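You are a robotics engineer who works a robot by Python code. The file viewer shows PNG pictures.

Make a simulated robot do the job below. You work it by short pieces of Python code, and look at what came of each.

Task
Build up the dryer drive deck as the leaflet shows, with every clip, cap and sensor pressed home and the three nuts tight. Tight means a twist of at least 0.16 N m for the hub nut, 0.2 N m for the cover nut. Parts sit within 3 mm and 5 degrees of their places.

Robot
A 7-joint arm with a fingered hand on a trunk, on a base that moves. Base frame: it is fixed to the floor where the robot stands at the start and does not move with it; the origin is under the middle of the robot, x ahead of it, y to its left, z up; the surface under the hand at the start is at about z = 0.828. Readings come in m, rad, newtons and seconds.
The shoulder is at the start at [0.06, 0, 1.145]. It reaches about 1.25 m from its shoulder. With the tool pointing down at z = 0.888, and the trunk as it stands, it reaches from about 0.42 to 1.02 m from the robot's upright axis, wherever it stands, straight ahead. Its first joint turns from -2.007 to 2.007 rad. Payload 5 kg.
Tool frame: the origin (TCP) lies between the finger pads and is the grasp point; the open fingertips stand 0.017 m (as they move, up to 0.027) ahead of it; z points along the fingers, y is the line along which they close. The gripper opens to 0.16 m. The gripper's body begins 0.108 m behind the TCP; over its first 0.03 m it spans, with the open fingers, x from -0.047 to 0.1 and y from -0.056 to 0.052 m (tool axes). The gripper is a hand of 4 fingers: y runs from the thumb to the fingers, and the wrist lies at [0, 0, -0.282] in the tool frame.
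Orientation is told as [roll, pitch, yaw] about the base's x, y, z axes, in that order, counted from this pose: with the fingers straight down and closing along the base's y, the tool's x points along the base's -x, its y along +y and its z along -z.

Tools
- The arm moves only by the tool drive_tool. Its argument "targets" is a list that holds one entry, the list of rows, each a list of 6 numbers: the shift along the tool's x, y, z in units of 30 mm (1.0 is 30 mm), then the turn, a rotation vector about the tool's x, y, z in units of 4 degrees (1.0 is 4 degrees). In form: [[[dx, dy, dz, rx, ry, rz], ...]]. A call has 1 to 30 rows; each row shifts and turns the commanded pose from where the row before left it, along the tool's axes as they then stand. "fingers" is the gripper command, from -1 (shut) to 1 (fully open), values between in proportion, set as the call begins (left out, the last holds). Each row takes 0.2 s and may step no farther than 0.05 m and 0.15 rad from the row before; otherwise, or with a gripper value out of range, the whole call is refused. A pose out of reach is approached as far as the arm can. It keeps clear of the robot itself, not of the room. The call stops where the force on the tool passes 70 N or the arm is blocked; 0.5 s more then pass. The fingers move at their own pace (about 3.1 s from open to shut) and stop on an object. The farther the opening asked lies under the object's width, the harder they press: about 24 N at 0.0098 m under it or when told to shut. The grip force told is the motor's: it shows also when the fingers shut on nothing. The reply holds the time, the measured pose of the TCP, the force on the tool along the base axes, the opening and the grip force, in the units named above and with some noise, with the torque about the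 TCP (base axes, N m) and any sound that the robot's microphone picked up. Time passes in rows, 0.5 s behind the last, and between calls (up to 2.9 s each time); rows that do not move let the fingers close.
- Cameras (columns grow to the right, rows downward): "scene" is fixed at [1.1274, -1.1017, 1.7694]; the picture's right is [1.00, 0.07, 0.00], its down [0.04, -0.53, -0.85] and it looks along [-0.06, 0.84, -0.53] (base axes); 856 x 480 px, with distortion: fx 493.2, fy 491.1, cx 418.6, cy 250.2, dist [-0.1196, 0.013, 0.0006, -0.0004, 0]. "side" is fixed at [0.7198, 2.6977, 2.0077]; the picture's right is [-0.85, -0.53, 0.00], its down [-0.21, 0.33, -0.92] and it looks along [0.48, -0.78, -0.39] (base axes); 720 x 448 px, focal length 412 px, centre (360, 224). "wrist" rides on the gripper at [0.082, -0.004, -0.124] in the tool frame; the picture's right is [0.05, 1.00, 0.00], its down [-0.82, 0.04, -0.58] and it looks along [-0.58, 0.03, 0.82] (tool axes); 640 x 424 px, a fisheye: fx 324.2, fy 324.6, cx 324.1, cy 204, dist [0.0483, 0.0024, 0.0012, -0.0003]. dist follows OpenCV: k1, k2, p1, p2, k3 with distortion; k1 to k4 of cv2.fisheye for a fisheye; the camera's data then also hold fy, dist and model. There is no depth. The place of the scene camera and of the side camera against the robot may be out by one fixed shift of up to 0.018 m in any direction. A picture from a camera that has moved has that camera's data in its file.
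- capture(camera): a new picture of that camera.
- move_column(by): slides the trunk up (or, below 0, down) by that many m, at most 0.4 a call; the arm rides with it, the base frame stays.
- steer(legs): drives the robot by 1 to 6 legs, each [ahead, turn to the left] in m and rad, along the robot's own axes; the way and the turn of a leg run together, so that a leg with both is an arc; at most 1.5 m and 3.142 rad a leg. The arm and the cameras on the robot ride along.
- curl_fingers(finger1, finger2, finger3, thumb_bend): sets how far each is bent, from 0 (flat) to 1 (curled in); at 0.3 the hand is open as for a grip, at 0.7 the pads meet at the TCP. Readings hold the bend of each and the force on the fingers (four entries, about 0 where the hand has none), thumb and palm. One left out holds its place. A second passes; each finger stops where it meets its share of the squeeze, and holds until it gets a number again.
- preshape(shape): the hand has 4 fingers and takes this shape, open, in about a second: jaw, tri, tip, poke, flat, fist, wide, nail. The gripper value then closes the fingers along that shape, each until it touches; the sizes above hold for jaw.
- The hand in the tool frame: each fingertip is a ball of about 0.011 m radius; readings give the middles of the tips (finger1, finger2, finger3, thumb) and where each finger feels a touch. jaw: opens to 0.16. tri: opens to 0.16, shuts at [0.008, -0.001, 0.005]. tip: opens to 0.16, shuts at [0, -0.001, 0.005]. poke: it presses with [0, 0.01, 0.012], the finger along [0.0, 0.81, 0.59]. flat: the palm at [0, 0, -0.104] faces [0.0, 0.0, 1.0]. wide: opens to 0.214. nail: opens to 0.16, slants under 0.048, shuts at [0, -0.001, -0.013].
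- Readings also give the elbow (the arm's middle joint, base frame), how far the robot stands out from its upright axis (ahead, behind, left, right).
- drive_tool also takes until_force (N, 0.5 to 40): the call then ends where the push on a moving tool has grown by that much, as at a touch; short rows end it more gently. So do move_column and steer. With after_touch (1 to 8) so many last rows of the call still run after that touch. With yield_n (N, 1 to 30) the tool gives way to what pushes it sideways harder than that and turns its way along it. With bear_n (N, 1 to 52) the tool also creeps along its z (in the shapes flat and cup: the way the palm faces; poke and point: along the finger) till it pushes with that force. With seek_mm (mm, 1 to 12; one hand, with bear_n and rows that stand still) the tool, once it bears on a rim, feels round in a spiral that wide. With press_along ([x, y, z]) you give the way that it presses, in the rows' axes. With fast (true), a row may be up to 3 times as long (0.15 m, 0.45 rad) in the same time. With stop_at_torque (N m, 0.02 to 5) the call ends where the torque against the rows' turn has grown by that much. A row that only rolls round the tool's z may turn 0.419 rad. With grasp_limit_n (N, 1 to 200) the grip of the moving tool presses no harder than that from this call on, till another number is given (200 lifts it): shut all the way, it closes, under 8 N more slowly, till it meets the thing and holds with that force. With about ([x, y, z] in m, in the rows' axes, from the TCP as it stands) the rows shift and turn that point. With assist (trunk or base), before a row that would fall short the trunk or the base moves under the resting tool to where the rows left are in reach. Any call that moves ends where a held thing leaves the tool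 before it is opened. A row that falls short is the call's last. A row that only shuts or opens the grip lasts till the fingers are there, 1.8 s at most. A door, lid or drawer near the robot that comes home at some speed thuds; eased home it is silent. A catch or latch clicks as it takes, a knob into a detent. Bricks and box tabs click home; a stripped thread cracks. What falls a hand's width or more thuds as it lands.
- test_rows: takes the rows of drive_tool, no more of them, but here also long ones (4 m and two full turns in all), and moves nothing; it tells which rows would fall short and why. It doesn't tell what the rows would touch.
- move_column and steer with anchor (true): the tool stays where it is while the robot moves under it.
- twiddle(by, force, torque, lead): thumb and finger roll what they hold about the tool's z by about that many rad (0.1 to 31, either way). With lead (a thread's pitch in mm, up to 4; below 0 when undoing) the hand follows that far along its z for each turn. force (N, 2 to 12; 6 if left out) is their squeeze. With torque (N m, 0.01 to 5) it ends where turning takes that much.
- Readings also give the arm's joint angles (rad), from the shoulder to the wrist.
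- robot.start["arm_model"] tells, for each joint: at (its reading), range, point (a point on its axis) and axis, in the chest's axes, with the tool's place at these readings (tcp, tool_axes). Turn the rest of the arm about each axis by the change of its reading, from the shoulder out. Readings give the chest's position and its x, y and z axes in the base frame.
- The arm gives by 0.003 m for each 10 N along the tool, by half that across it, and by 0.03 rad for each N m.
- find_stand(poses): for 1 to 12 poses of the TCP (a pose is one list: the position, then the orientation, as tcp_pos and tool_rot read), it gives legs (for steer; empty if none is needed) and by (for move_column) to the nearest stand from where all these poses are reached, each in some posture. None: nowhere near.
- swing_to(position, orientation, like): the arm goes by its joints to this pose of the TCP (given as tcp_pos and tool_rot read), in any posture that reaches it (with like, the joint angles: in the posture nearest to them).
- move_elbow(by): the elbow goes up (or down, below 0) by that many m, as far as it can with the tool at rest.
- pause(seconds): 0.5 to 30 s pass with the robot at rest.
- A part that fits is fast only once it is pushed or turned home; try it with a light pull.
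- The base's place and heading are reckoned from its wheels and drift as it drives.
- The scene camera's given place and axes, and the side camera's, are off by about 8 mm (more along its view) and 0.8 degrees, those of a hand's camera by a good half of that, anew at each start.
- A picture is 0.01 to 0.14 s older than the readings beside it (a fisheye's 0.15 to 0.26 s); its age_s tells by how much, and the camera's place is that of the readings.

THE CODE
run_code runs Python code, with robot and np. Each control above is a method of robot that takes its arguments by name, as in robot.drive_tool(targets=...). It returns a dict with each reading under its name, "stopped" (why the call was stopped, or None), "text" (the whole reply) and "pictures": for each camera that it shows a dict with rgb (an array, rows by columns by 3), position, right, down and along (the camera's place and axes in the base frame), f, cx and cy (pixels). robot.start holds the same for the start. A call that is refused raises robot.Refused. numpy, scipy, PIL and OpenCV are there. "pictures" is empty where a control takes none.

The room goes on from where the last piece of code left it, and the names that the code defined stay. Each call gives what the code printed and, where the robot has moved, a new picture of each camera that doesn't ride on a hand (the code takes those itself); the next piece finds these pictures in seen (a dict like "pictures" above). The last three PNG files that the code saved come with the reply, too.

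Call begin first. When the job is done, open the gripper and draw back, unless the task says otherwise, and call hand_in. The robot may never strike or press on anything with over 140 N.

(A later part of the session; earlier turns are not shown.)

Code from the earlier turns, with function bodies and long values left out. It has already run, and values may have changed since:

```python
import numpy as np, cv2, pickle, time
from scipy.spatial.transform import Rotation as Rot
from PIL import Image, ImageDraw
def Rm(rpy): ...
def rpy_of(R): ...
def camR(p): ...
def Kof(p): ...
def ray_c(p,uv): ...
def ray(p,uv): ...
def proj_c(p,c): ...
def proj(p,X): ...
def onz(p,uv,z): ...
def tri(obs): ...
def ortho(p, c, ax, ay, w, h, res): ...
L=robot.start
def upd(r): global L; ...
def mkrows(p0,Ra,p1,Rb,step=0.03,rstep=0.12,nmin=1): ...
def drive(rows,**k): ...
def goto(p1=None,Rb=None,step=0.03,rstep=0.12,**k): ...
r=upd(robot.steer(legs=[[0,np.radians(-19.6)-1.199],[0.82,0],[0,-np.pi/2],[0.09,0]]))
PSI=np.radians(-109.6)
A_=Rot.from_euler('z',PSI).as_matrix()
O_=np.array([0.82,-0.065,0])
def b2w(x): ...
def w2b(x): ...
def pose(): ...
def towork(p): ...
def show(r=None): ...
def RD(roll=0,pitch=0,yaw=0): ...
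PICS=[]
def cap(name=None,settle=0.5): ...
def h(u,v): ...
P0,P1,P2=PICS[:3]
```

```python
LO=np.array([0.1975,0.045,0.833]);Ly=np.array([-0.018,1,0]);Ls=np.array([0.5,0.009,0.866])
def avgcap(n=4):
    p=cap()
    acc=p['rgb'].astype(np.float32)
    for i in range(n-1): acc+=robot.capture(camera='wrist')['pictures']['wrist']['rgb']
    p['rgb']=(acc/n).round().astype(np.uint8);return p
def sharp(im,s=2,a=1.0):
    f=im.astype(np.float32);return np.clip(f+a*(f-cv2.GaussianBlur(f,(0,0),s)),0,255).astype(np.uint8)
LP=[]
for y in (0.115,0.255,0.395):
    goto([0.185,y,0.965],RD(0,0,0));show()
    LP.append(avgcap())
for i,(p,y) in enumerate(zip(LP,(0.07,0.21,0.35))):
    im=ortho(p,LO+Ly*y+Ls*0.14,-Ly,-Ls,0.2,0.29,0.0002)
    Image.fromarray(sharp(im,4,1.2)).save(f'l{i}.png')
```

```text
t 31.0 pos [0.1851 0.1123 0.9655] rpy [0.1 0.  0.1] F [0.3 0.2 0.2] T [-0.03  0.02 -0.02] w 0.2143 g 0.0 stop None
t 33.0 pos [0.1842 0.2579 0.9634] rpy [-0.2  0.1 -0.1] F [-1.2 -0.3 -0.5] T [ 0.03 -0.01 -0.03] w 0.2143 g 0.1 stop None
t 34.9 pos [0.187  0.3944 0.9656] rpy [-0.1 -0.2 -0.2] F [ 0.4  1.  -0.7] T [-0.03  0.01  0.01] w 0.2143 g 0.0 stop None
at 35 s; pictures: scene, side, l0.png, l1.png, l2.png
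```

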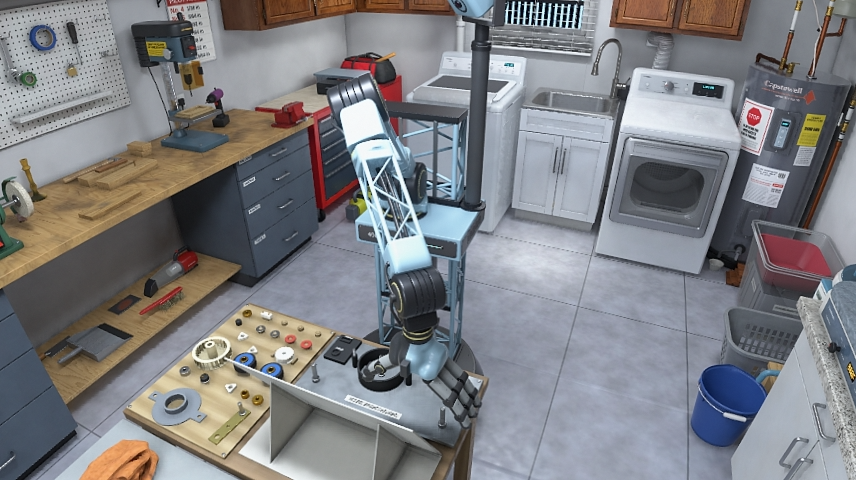

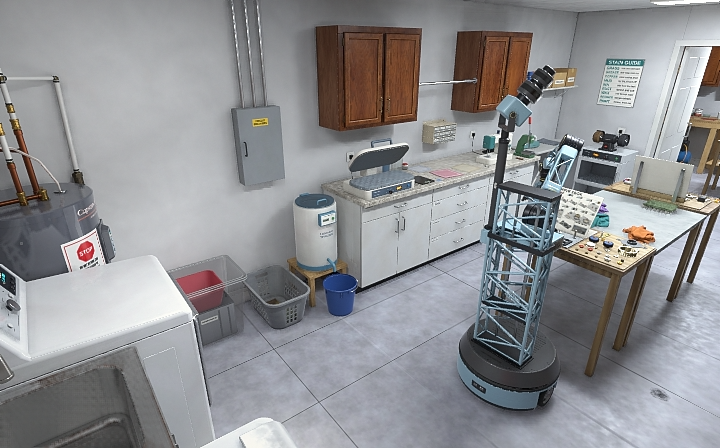

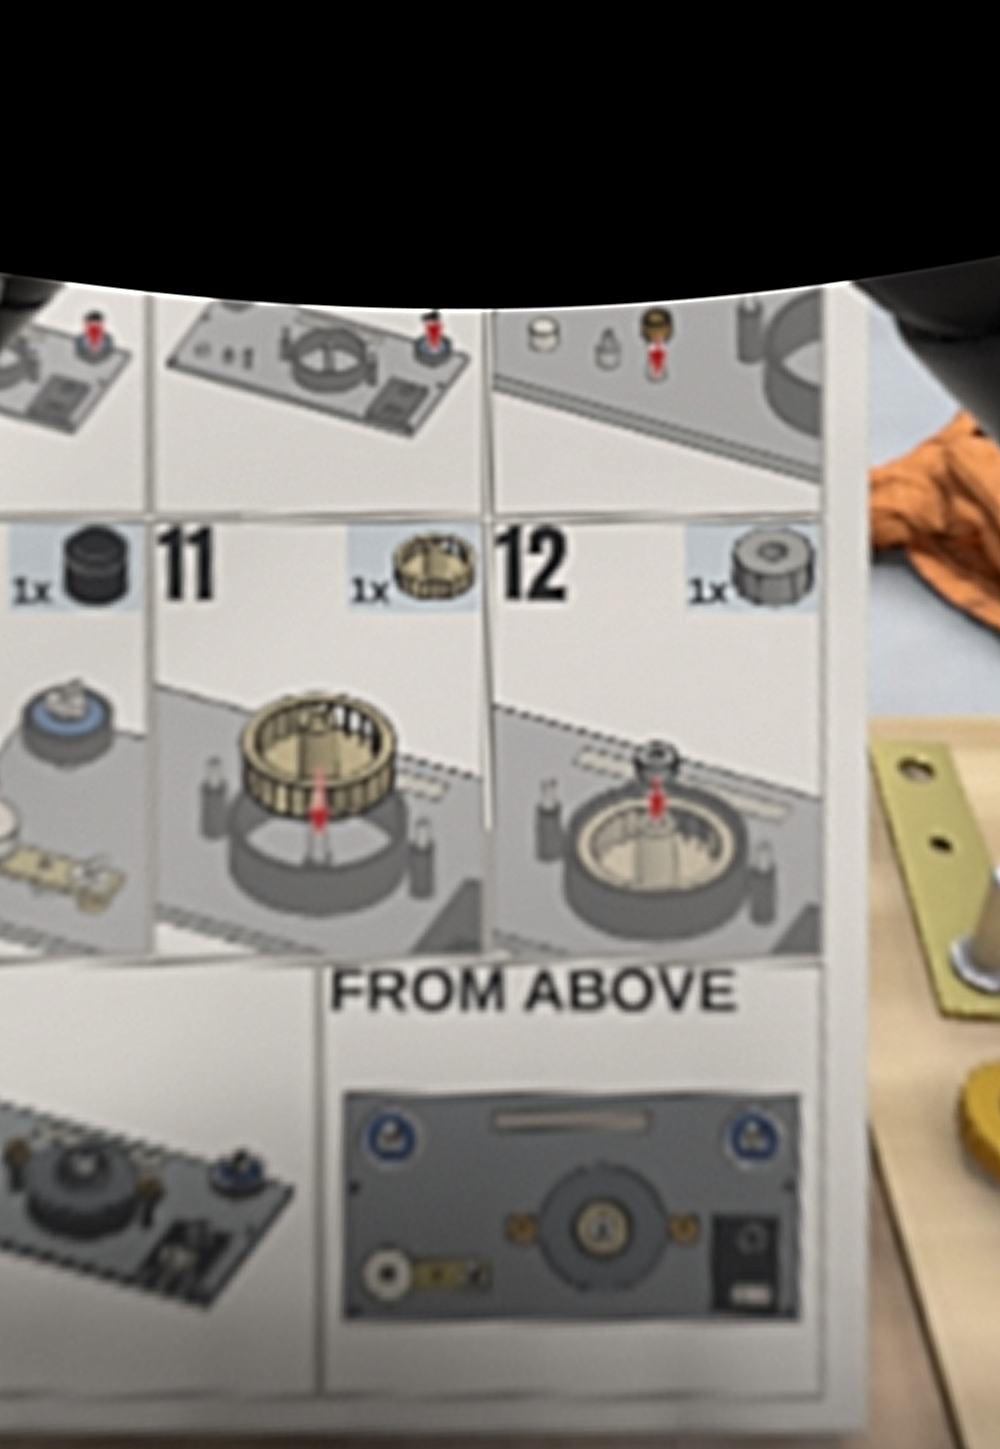

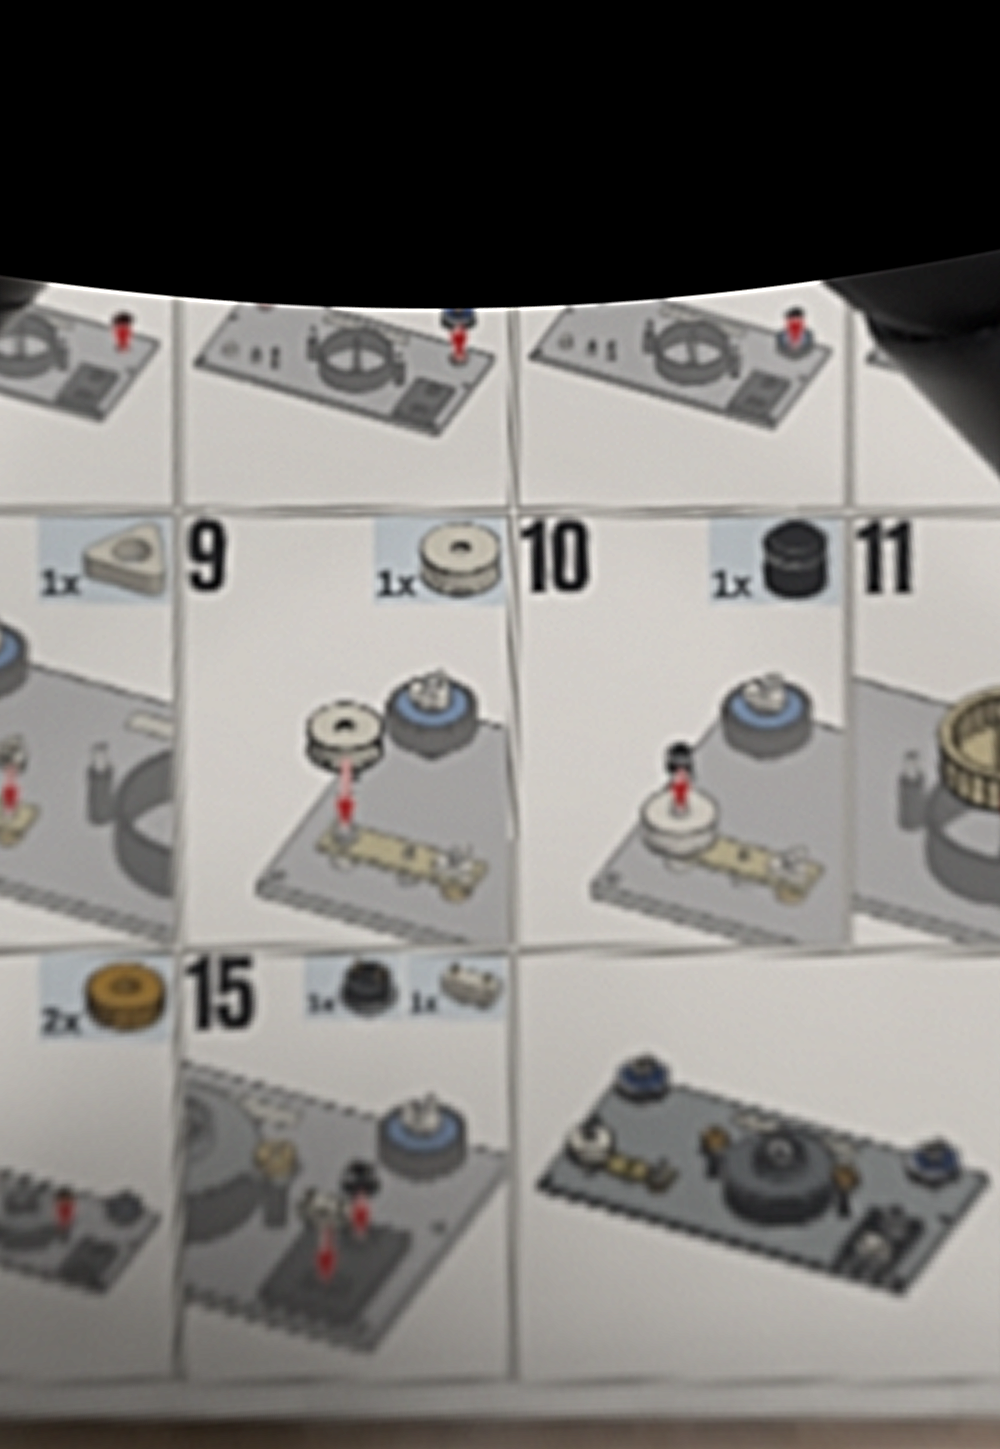

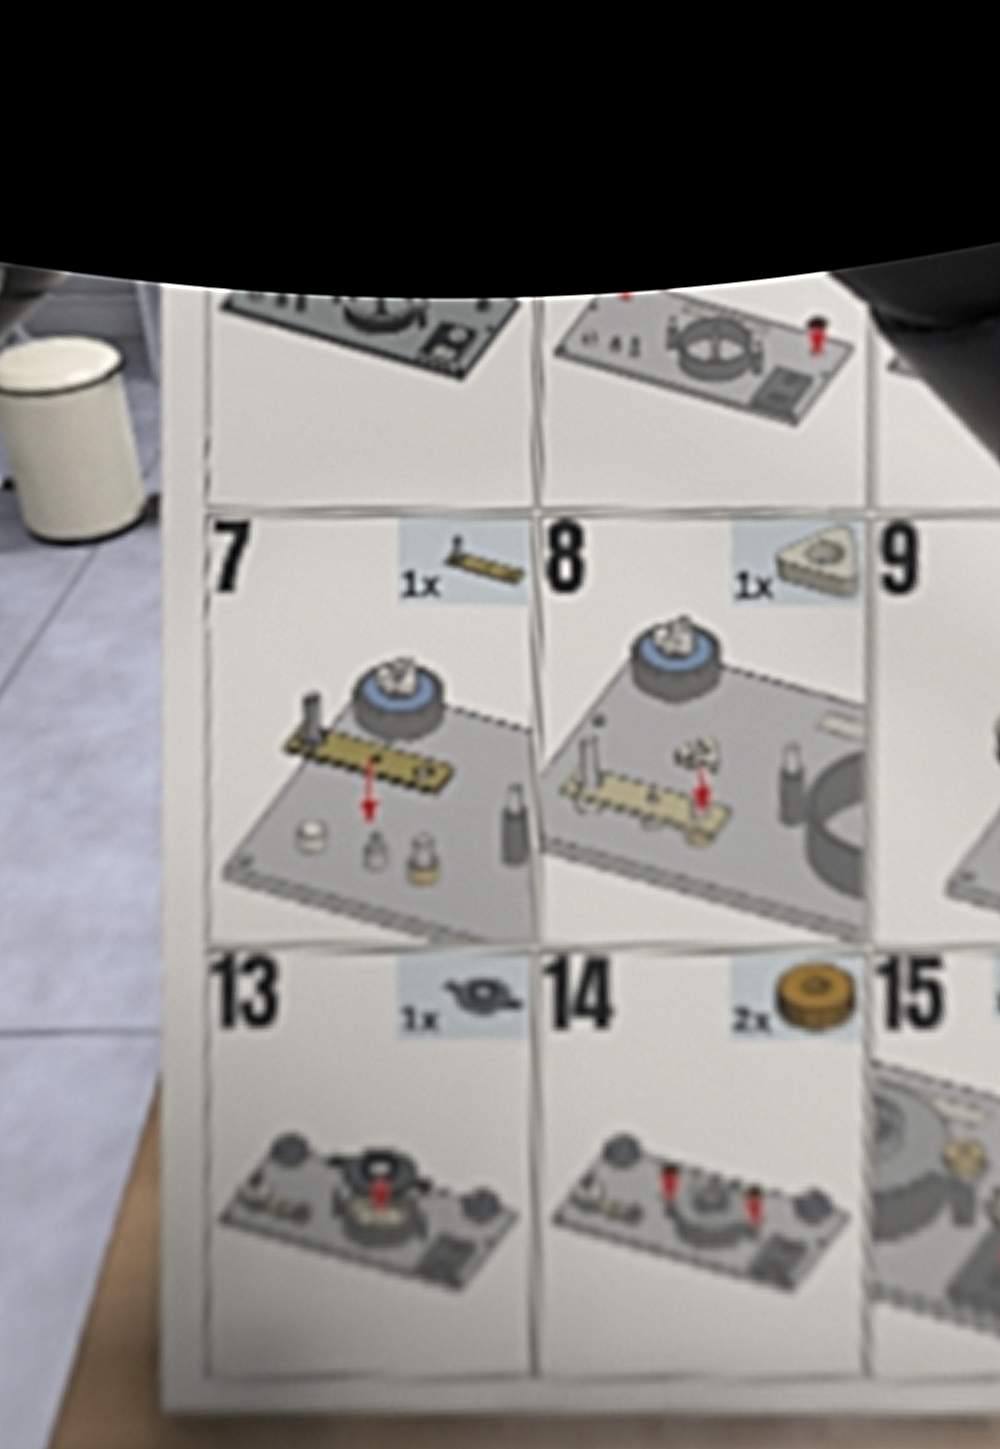

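```python
LP2=[]
for y in (0.395,0.255,0.115):
    goto([0.235,y,1.05],RD(0,0,0));show()
    LP2.append(avgcap())
for i,(p,y) in enumerate(zip(LP2,(0.35,0.21,0.07))):
    im=ortho(p,LO+Ly*y+Ls*0.24,-Ly,-Ls,0.2,0.13,0.00016)
    Image.fromarray(sharp(im,5,1.2)).save(f'l{i}.png')
```

```text
t 36.5 pos [0.2326 0.3959 1.0493] rpy [ 0.1 -0.1 -0.1] F [-0.2 -0.6  1. ] T [-0.02  0.02  0.01] w 0.2143 g 0.1 stop None
t 38.4 pos [0.2378 0.2545 1.0479] rpy [-0.1  0.1  0.1] F [ 0.2 -0.2  0.1] T [0.01 0.03 0.01] w 0.2143 g 0.1 stop None
t 40.3 pos [0.2351 0.1143 1.0525] rpy [0.  0.1 0.2] F [ 1.3  0.  -1. ] T [-0.03 -0.   -0.02] w 0.2143 g 0.0 stop None
at 41 s; pictures: scene, side, l0.png, l1.png, l2.png
```

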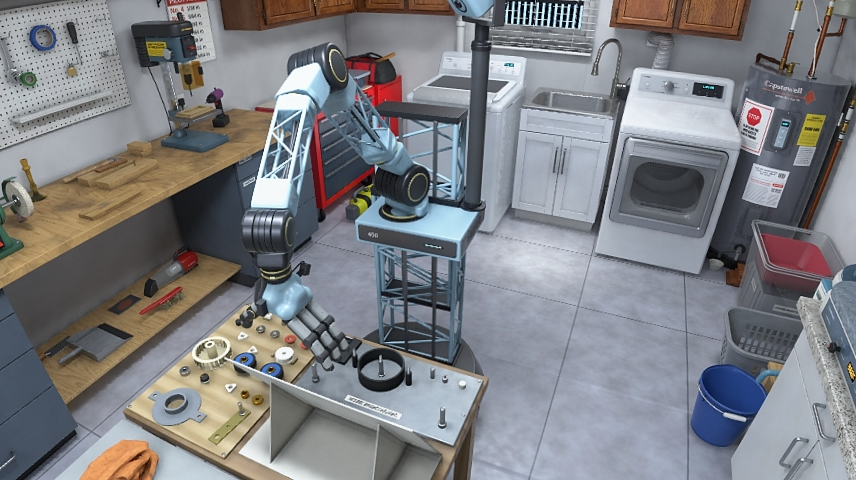

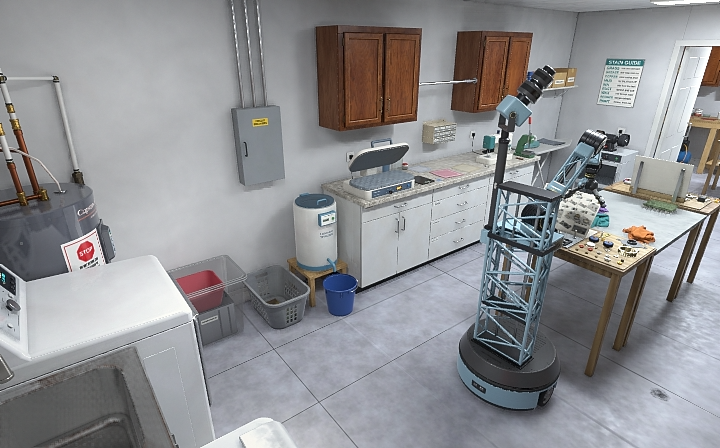

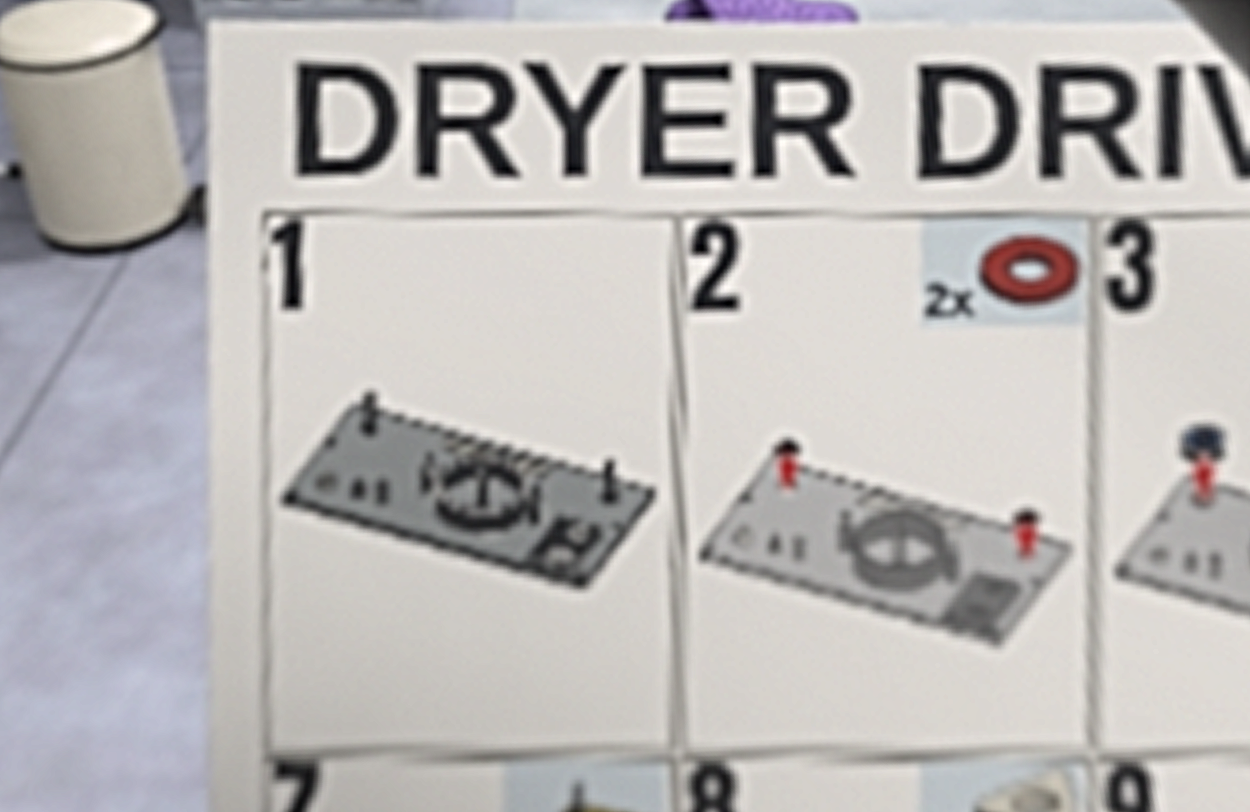

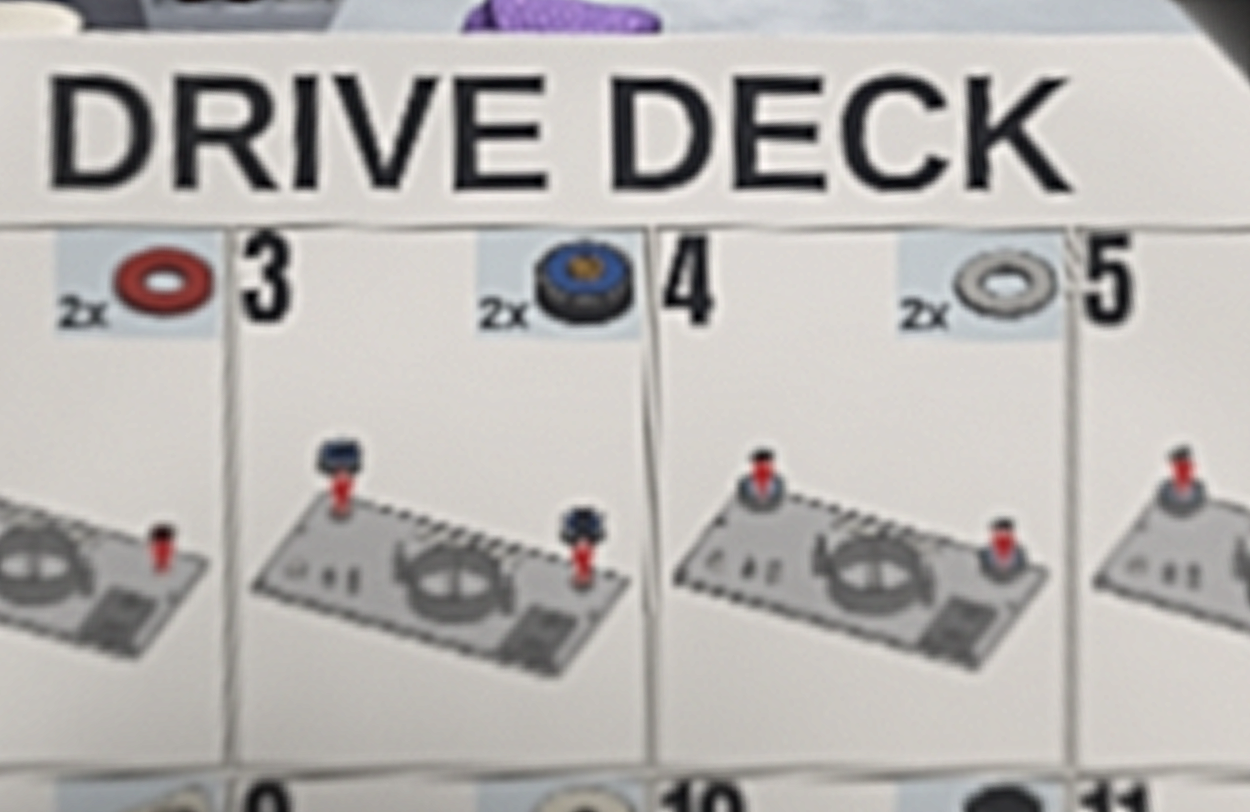

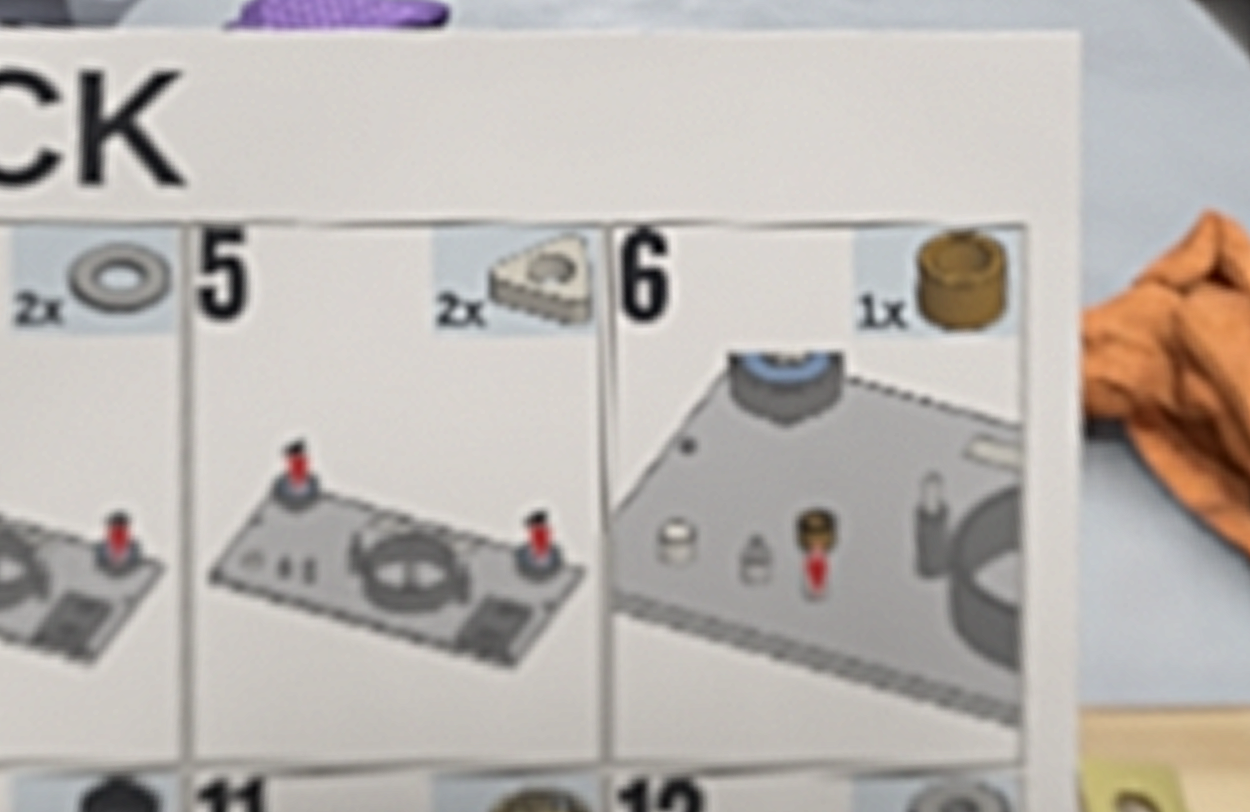

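```python
SV=[]
def rot180(im): return im[::-1,::-1].copy()
def sv(p,name,s=2):
    Image.fromarray(sharp(cv2.resize(p['rgb'],None,fx=s,fy=s,interpolation=cv2.INTER_CUBIC),1.3*s,0.8)).save(name)
goto([0.15,-0.05,1.05])
for i,x in enumerate((0.3,0.17,0.03)):
    goto([x,-0.14,0.96],RD(0,25,0));show()
    p=avgcap();SV.append(p);sv(p,f'l{i}.png')
```

```text
t 44.4 pos [ 0.3004 -0.1407  0.9596] rpy [ 0.1 25.5 -0. ] F [-1.1 -1.2  0.5] T [ 0.01 -0.05  0.02] w 0.2143 g 0.1 stop None
t 46.3 pos [ 0.1705 -0.1398  0.9589] rpy [-0.3 24.9 -0.1] F [-0.2 -1.3  0. ] T [ 0.03 -0.05  0.03] w 0.2143 g 0.1 stop None
t 48.2 pos [ 0.0291 -0.1416  0.9594] rpy [-0.1 24.7  0.1] F [-1.   1.1  0. ] T [-0.01  0.02  0.  ] w 0.2143 g 0.0 stop None
at 49 s; pictures: scene, side, l0.png, l1.png, l2.png
```

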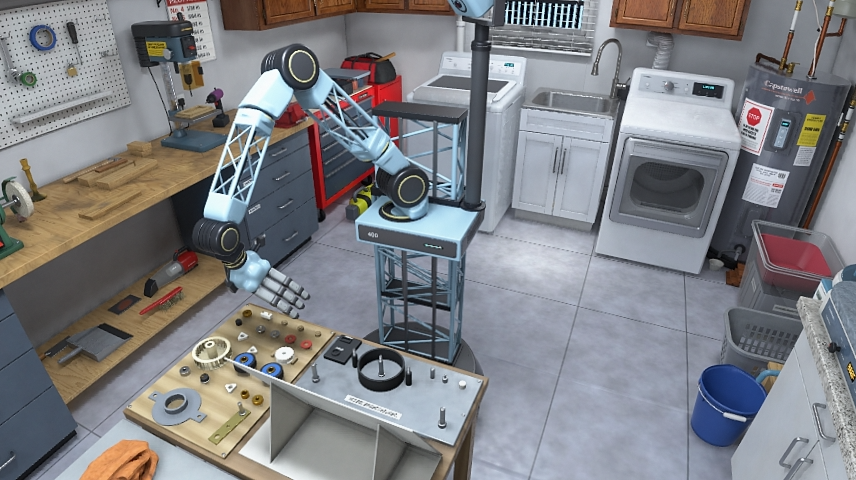

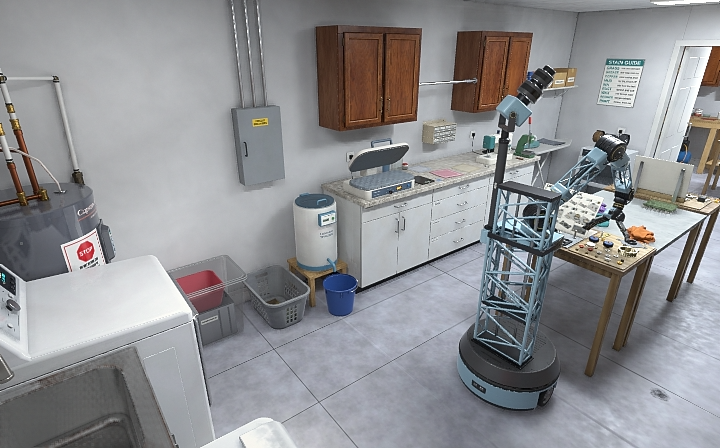

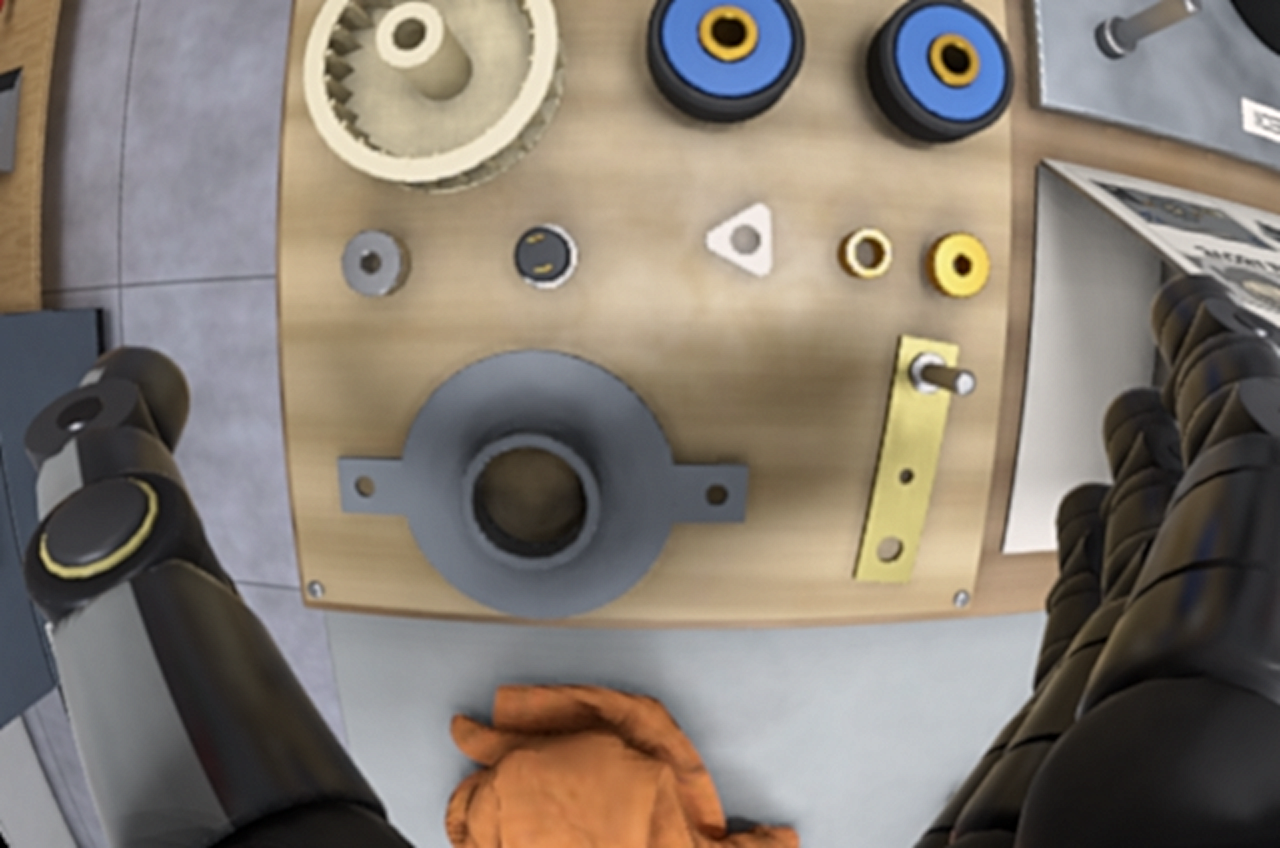

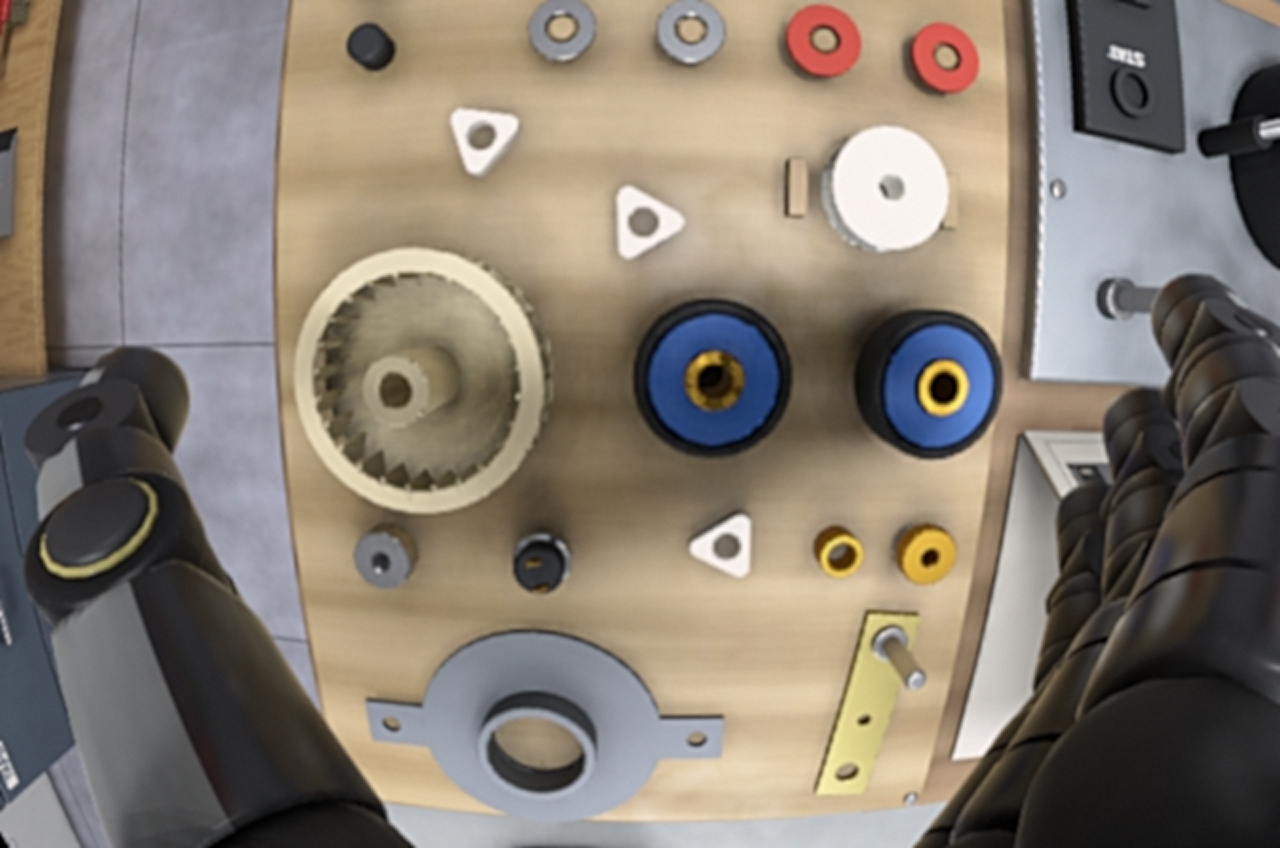

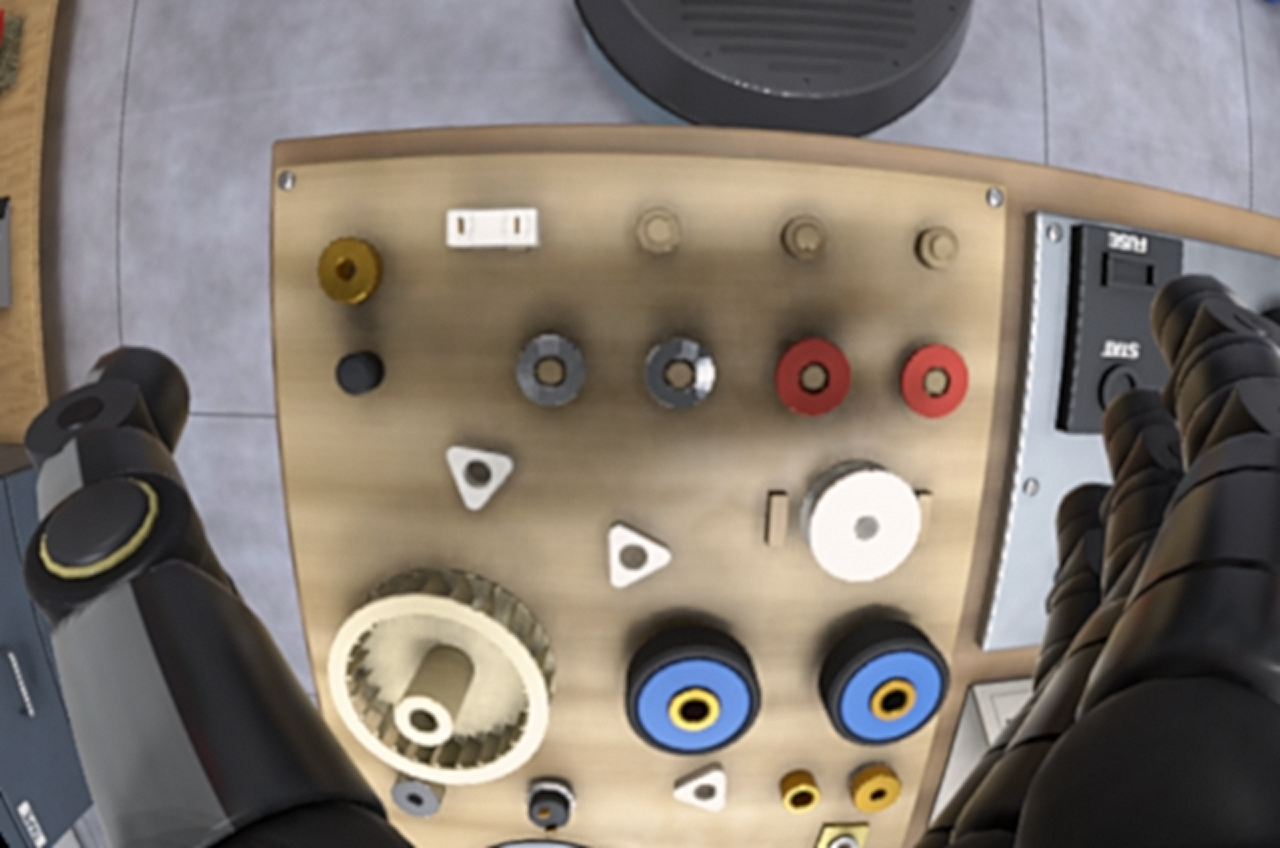

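```python
for i,y in enumerate((0.09,0.24,0.39)):
    goto([0.02,y,0.96],RD(0,15,0));show()
    p=avgcap();SV.append(p);sv(p,f'l{i}.png')
```

```text
t 50.8 pos [0.0207 0.0931 0.9604] rpy [-0.2 15.  -0.1] F [ 1.2 -0.1  0.2] T [ 0.01  0.05 -0.01] w 0.2143 g 0.1 stop None
t 52.7 pos [0.0202 0.2384 0.9616] rpy [-0.2 14.8 -0. ] F [0.1 0.3 0.1] T [ 0.    0.   -0.01] w 0.2143 g 0.1 stop None
t 54.8 pos [0.0204 0.3925 0.9577] rpy [-0.  15.3 -0.1] F [-0.4 -0.7  0. ] T [ 0.05 -0.04  0.02] w 0.2143 g 0.1 stop None
at 55 s; pictures: scene, side, l0.png, l1.png, l2.png
```

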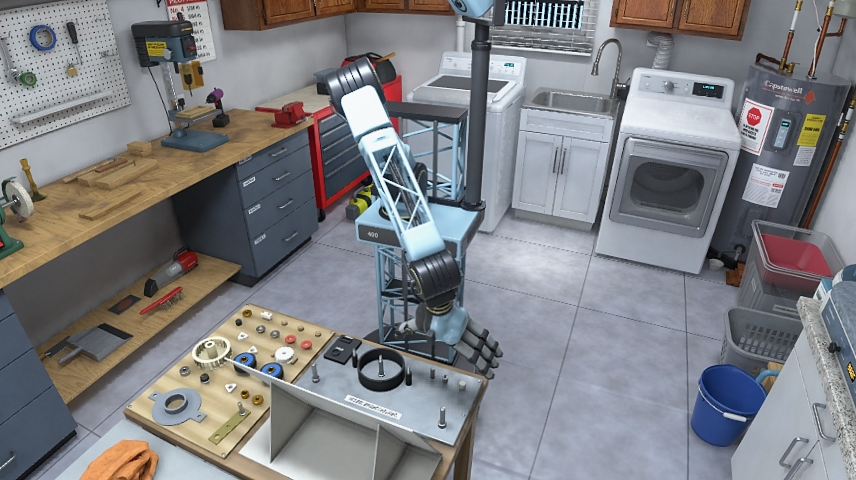

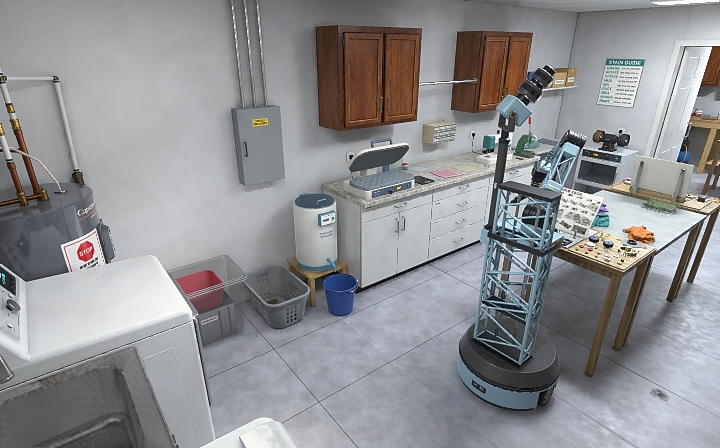

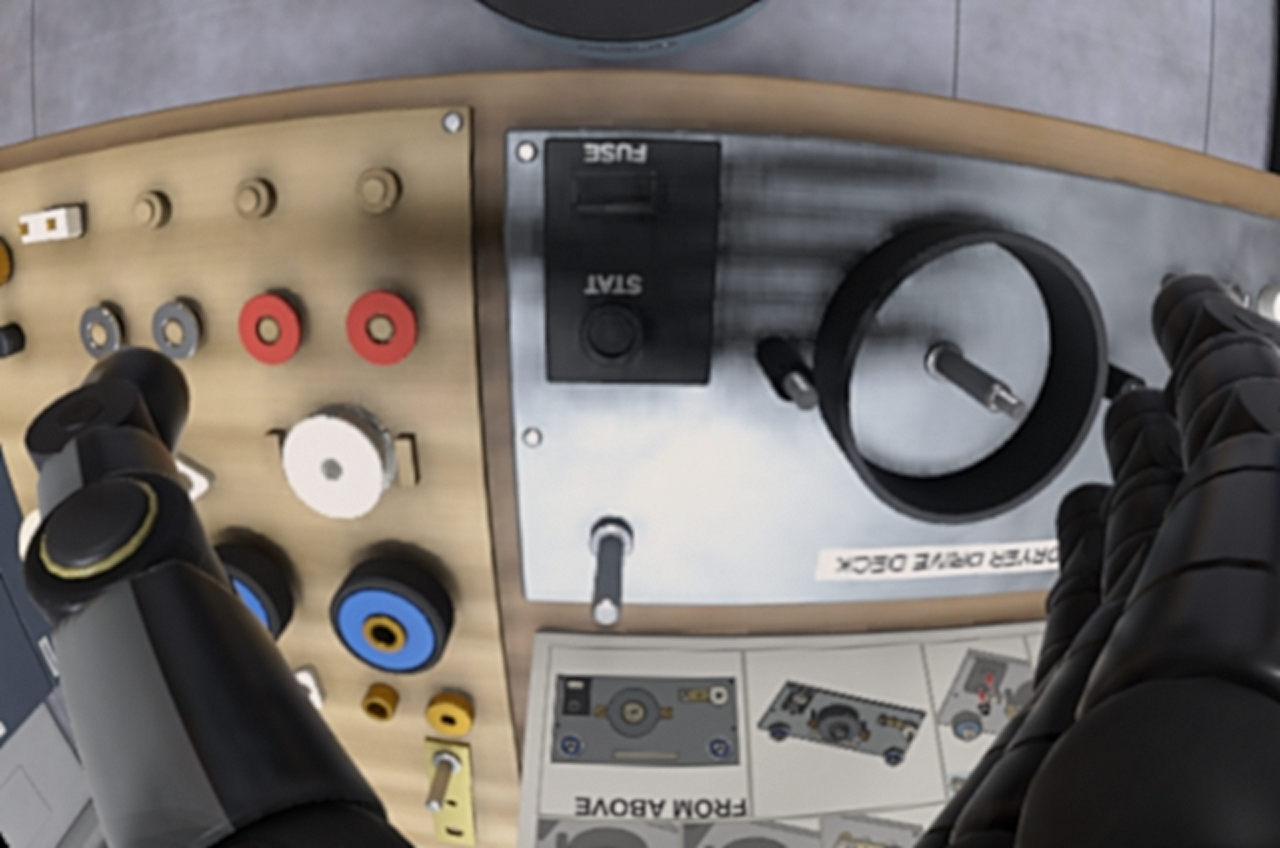

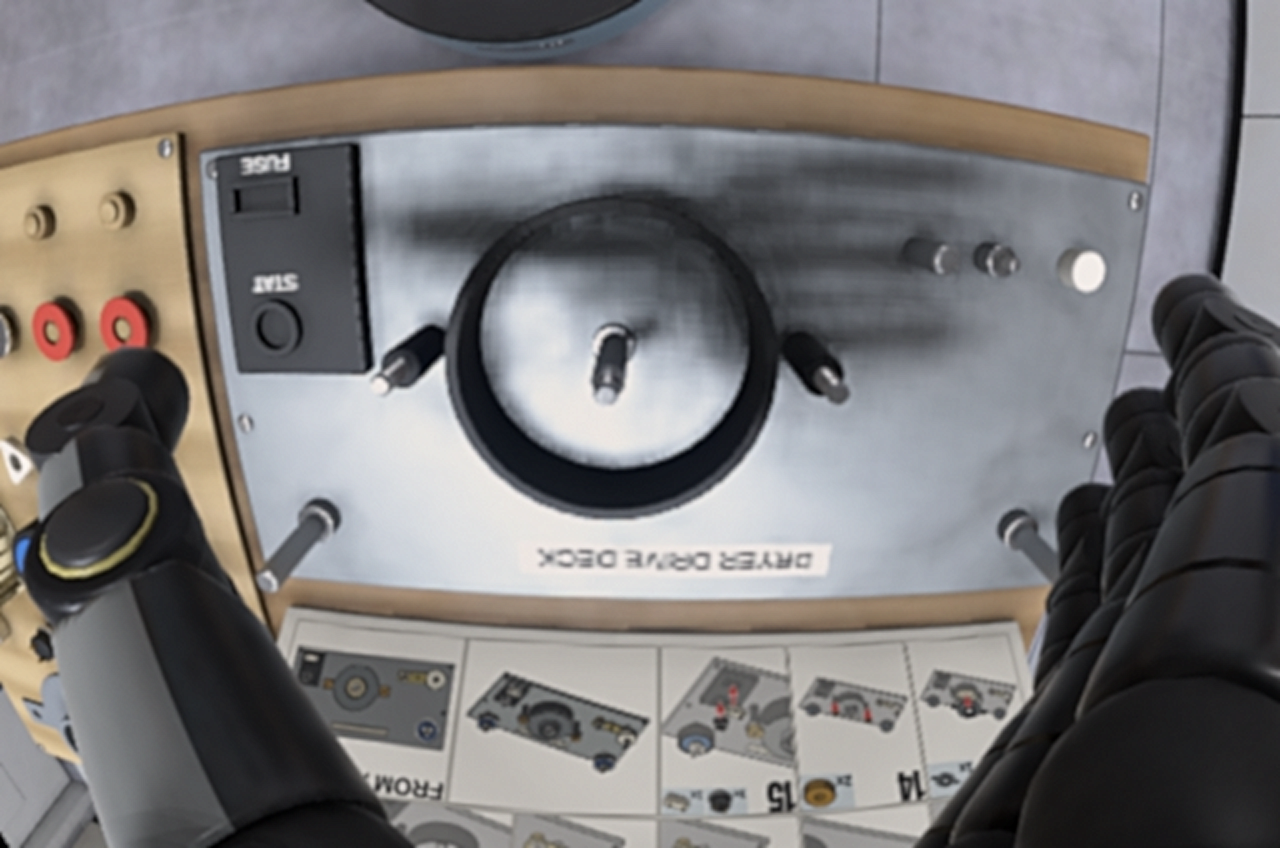

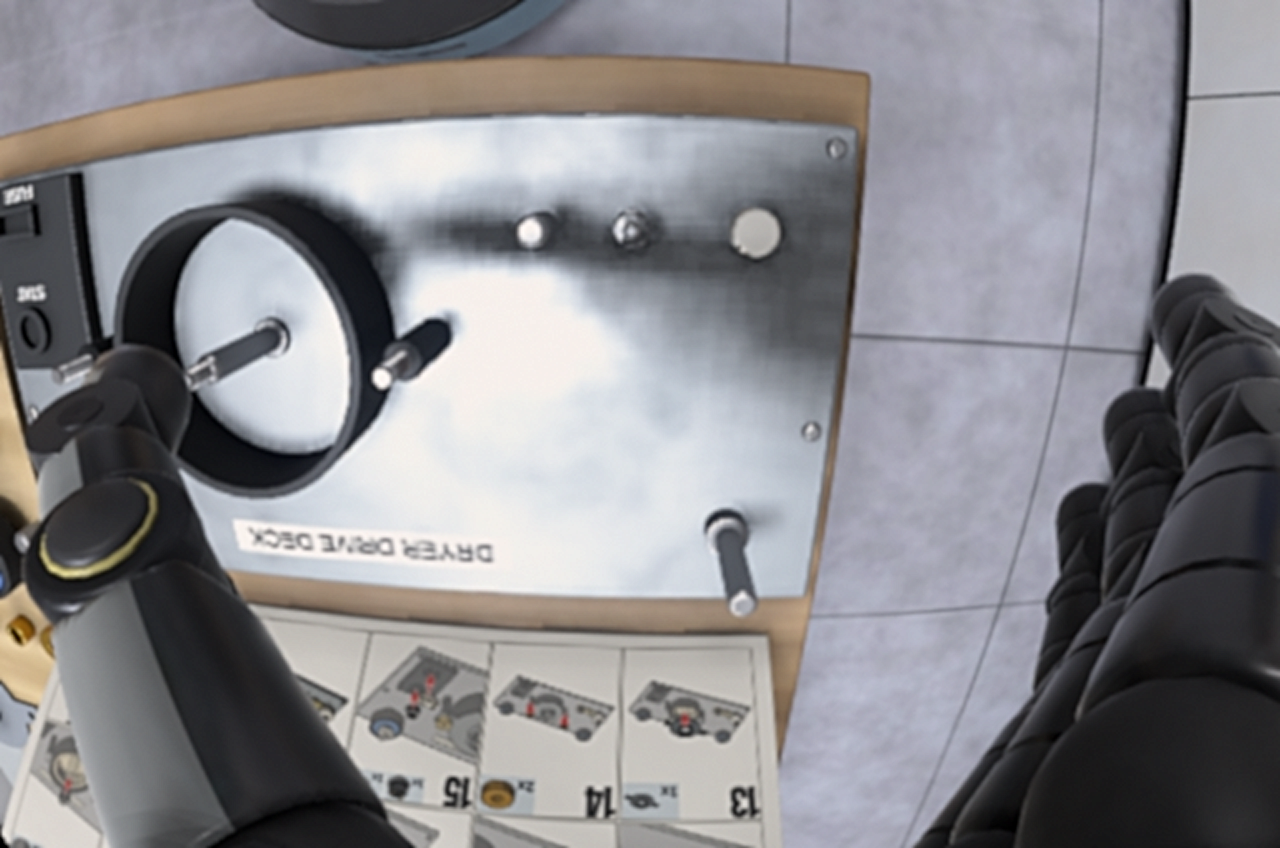

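```python
goto([0.05,-0.1,0.98],RD(0,0,0));show()
for i in range(6):
    upd(robot.pause(seconds=0.5));show()
for i in range(3):
    drive([[0]*6]);show()
for d in ([0.001,0,0],[0.001,0,0],[-0.001,0,0],[-0.001,0,0],[0,0.001,0],[0,0.001,0],[0,-0.001,0],[0,-0.001,0]):
    drive([list(np.array(d)/0.03)+[0,0,0]]);print(d,end=' ');show()
print(L['text'])
```

```text
t 59.1 pos [ 0.05   -0.1028  0.9841] rpy [0.2 0.1 0.3] F [-0.6  0.6 -0.2] T [-0.05 -0.01 -0.03] w 0.2143 g 0.0 stop None
t 59.6 pos [ 0.0512 -0.1042  0.982 ] rpy [-0.1  0.   0.2] F [ 0.5 -1.  -0.5] T [0.02 0.01 0.02] w 0.2143 g 0.1 stop None
t 60.1 pos [ 0.0511 -0.1041  0.982 ] rpy [-0.1  0.   0.2] F [-0.4  0.1  0.2] T [-0.06  0.02  0.02] w 0.2143 g 0.0 stop None
t 60.6 pos [ 0.0511 -0.1041  0.982 ] rpy [-0.1  0.   0.2] F [-0.2  0.3 -0.6] T [-0.02  0.02  0.03] w 0.2143 g 0.0 stop None
t 61.1 pos [ 0.0511 -0.1041  0.982 ] rpy [-0.1  0.   0.2] F [-0.4 -0.7 -0.4] T [0.01 0.01 0.02] w 0.2143 g 0.0 stop None
t 61.6 pos [ 0.0511 -0.1041  0.982 ] rpy [-0.1  0.   0.2] F [-0.4  0.2 -0.6] T [ 0.02  0.01 -0.03] w 0.2143 g 0.1 stop None
t 62.1 pos [ 0.0511 -0.1041  0.982 ] rpy [-0.1  0.   0.2] F [ 0.6  0.5 -0.5] T [0.01 0.   0.01] w 0.2143 g 0.1 stop None
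t 62.4 pos [ 0.0511 -0.1041  0.982 ] rpy [-0.1  0.   0.2] F [ 0.3  0.  -0.3] T [ 0.01 -0.02 -0.03] w 0.2143 g 0.1 stop None
t 62.7 pos [ 0.0511 -0.1041  0.982 ] rpy [-0.1  0.   0.2] F [-0.   0.7  0.4] T [ 0.01  0.   -0.03] w 0.2143 g 0.1 stop None
t 63.0 pos [ 0.0511 -0.1041  0.982 ] rpy [-0.1  0.   0.2] F [ 0.2  0.1 -0.2] T [ 0.    0.   -0.02] w 0.2143 g 0.0 stop None
[0.001, 0, 0] t 63.5 pos [ 0.0499 -0.1037  0.9814] rpy [-0.1  0.   0.2] F [ 0.3 -0.1  0.2] T [0.01 0.01 0.01] w 0.2143 g 0.1 stop None
[0.001, 0, 0] t 63.8 pos [ 0.0499 -0.1037  0.9815] rpy [-0.1  0.   0.2] F [-0.1  0.4 -0.6] T [ 0.04  0.04 -0.01] w 0.2143 g 0.0 stop None
[-0.001, 0, 0] t 64.1 pos [ 0.0499 -0.1037  0.9815] rpy [-0.1  0.   0.2] F [-0.8 -0.4 -0.2] T [-0.01 -0.05  0.04] w 0.2143 g 0.1 stop None
[-0.001, 0, 0] t 64.6 pos [ 0.0504 -0.1028  0.9827] rpy [-0.1  0.   0.2] F [0.2 0.8 0.1] T [-0.02 -0.02  0.02] w 0.2143 g 0.2 stop None
[0, 0.001, 0] t 65.1 pos [ 0.05   -0.101   0.9813] rpy [-0.1  0.   0.2] F [-1.3 -0.5 -0.1] T [-0.04  0.02  0.04] w 0.2143 g 0.1 stop None
[0, 0.001, 0] t 65.6 pos [ 0.051  -0.1012  0.9825] rpy [-0.1  0.   0.2] F [-0.3  0.5 -0.3] T [-0.06  0.02  0.02] w 0.2143 g 0.0 stop None
[0, -0.001, 0] t 66.2 pos [ 0.0491 -0.1011  0.9819] rpy [-0.1  0.   0.2] F [-0.7 -0.7  0.7] T [-0.04  0.02  0.05] w 0.2143 g 0.0 stop None
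[0, -0.001, 0] t 66.6 pos [ 0.0511 -0.1013  0.981 ] rpy [-0.1  0.   0.2] F [0.3 0.1 0.5] T [ 0.04 -0.01  0.03] w 0.2143 g 0.0 stop None
time_s: 66.6
tcp_pos: [0.7074, -0.0791, 0.981]
tool_rot: [-0.001, 0.0, -1.91]
ft_force: [0.0, -0.3, 0.5]
ft_torque: [-0.02, -0.04, 0.03]
width: 0.2143
grasp_force: 0.0
shape: wide
bend: [0.08, 0.08, 0.08, 0.0]
finger forces: [0.0, 0.1, 0.0, 0.0, 0.1, 0.0]
fingertips: [[0.0291, 0.1188, -0.0115], [0.0003, 0.1188, -0.0122], [-0.0295, 0.1198, -0.0118], [-0.0003, -0.1192, -0.0163]]
joint angles: [0.808, 0.391, 0.541, 2.136, -0.314, 0.689, -1.559]
elbow: [0.8245, 0.2254, 1.595]
joints allow a turn about the tool's z of: [5.934, -2.094]
trunk travel left (down, up): [-0.5, 0.49]
robot x, y, heading: [1.0265, 0.4103, -1.838]
stands out: [0.612, 0.31, 0.35, 0.35]
chest position: [1.0266, 0.408, 1.1464]
chest axes: [[-0.2681, -0.9634, -0.0001], [0.9634, -0.2681, 0.0001], [-0.0001, -0.0001, 1.0]]
at 67 s; pictures: scene, side
```

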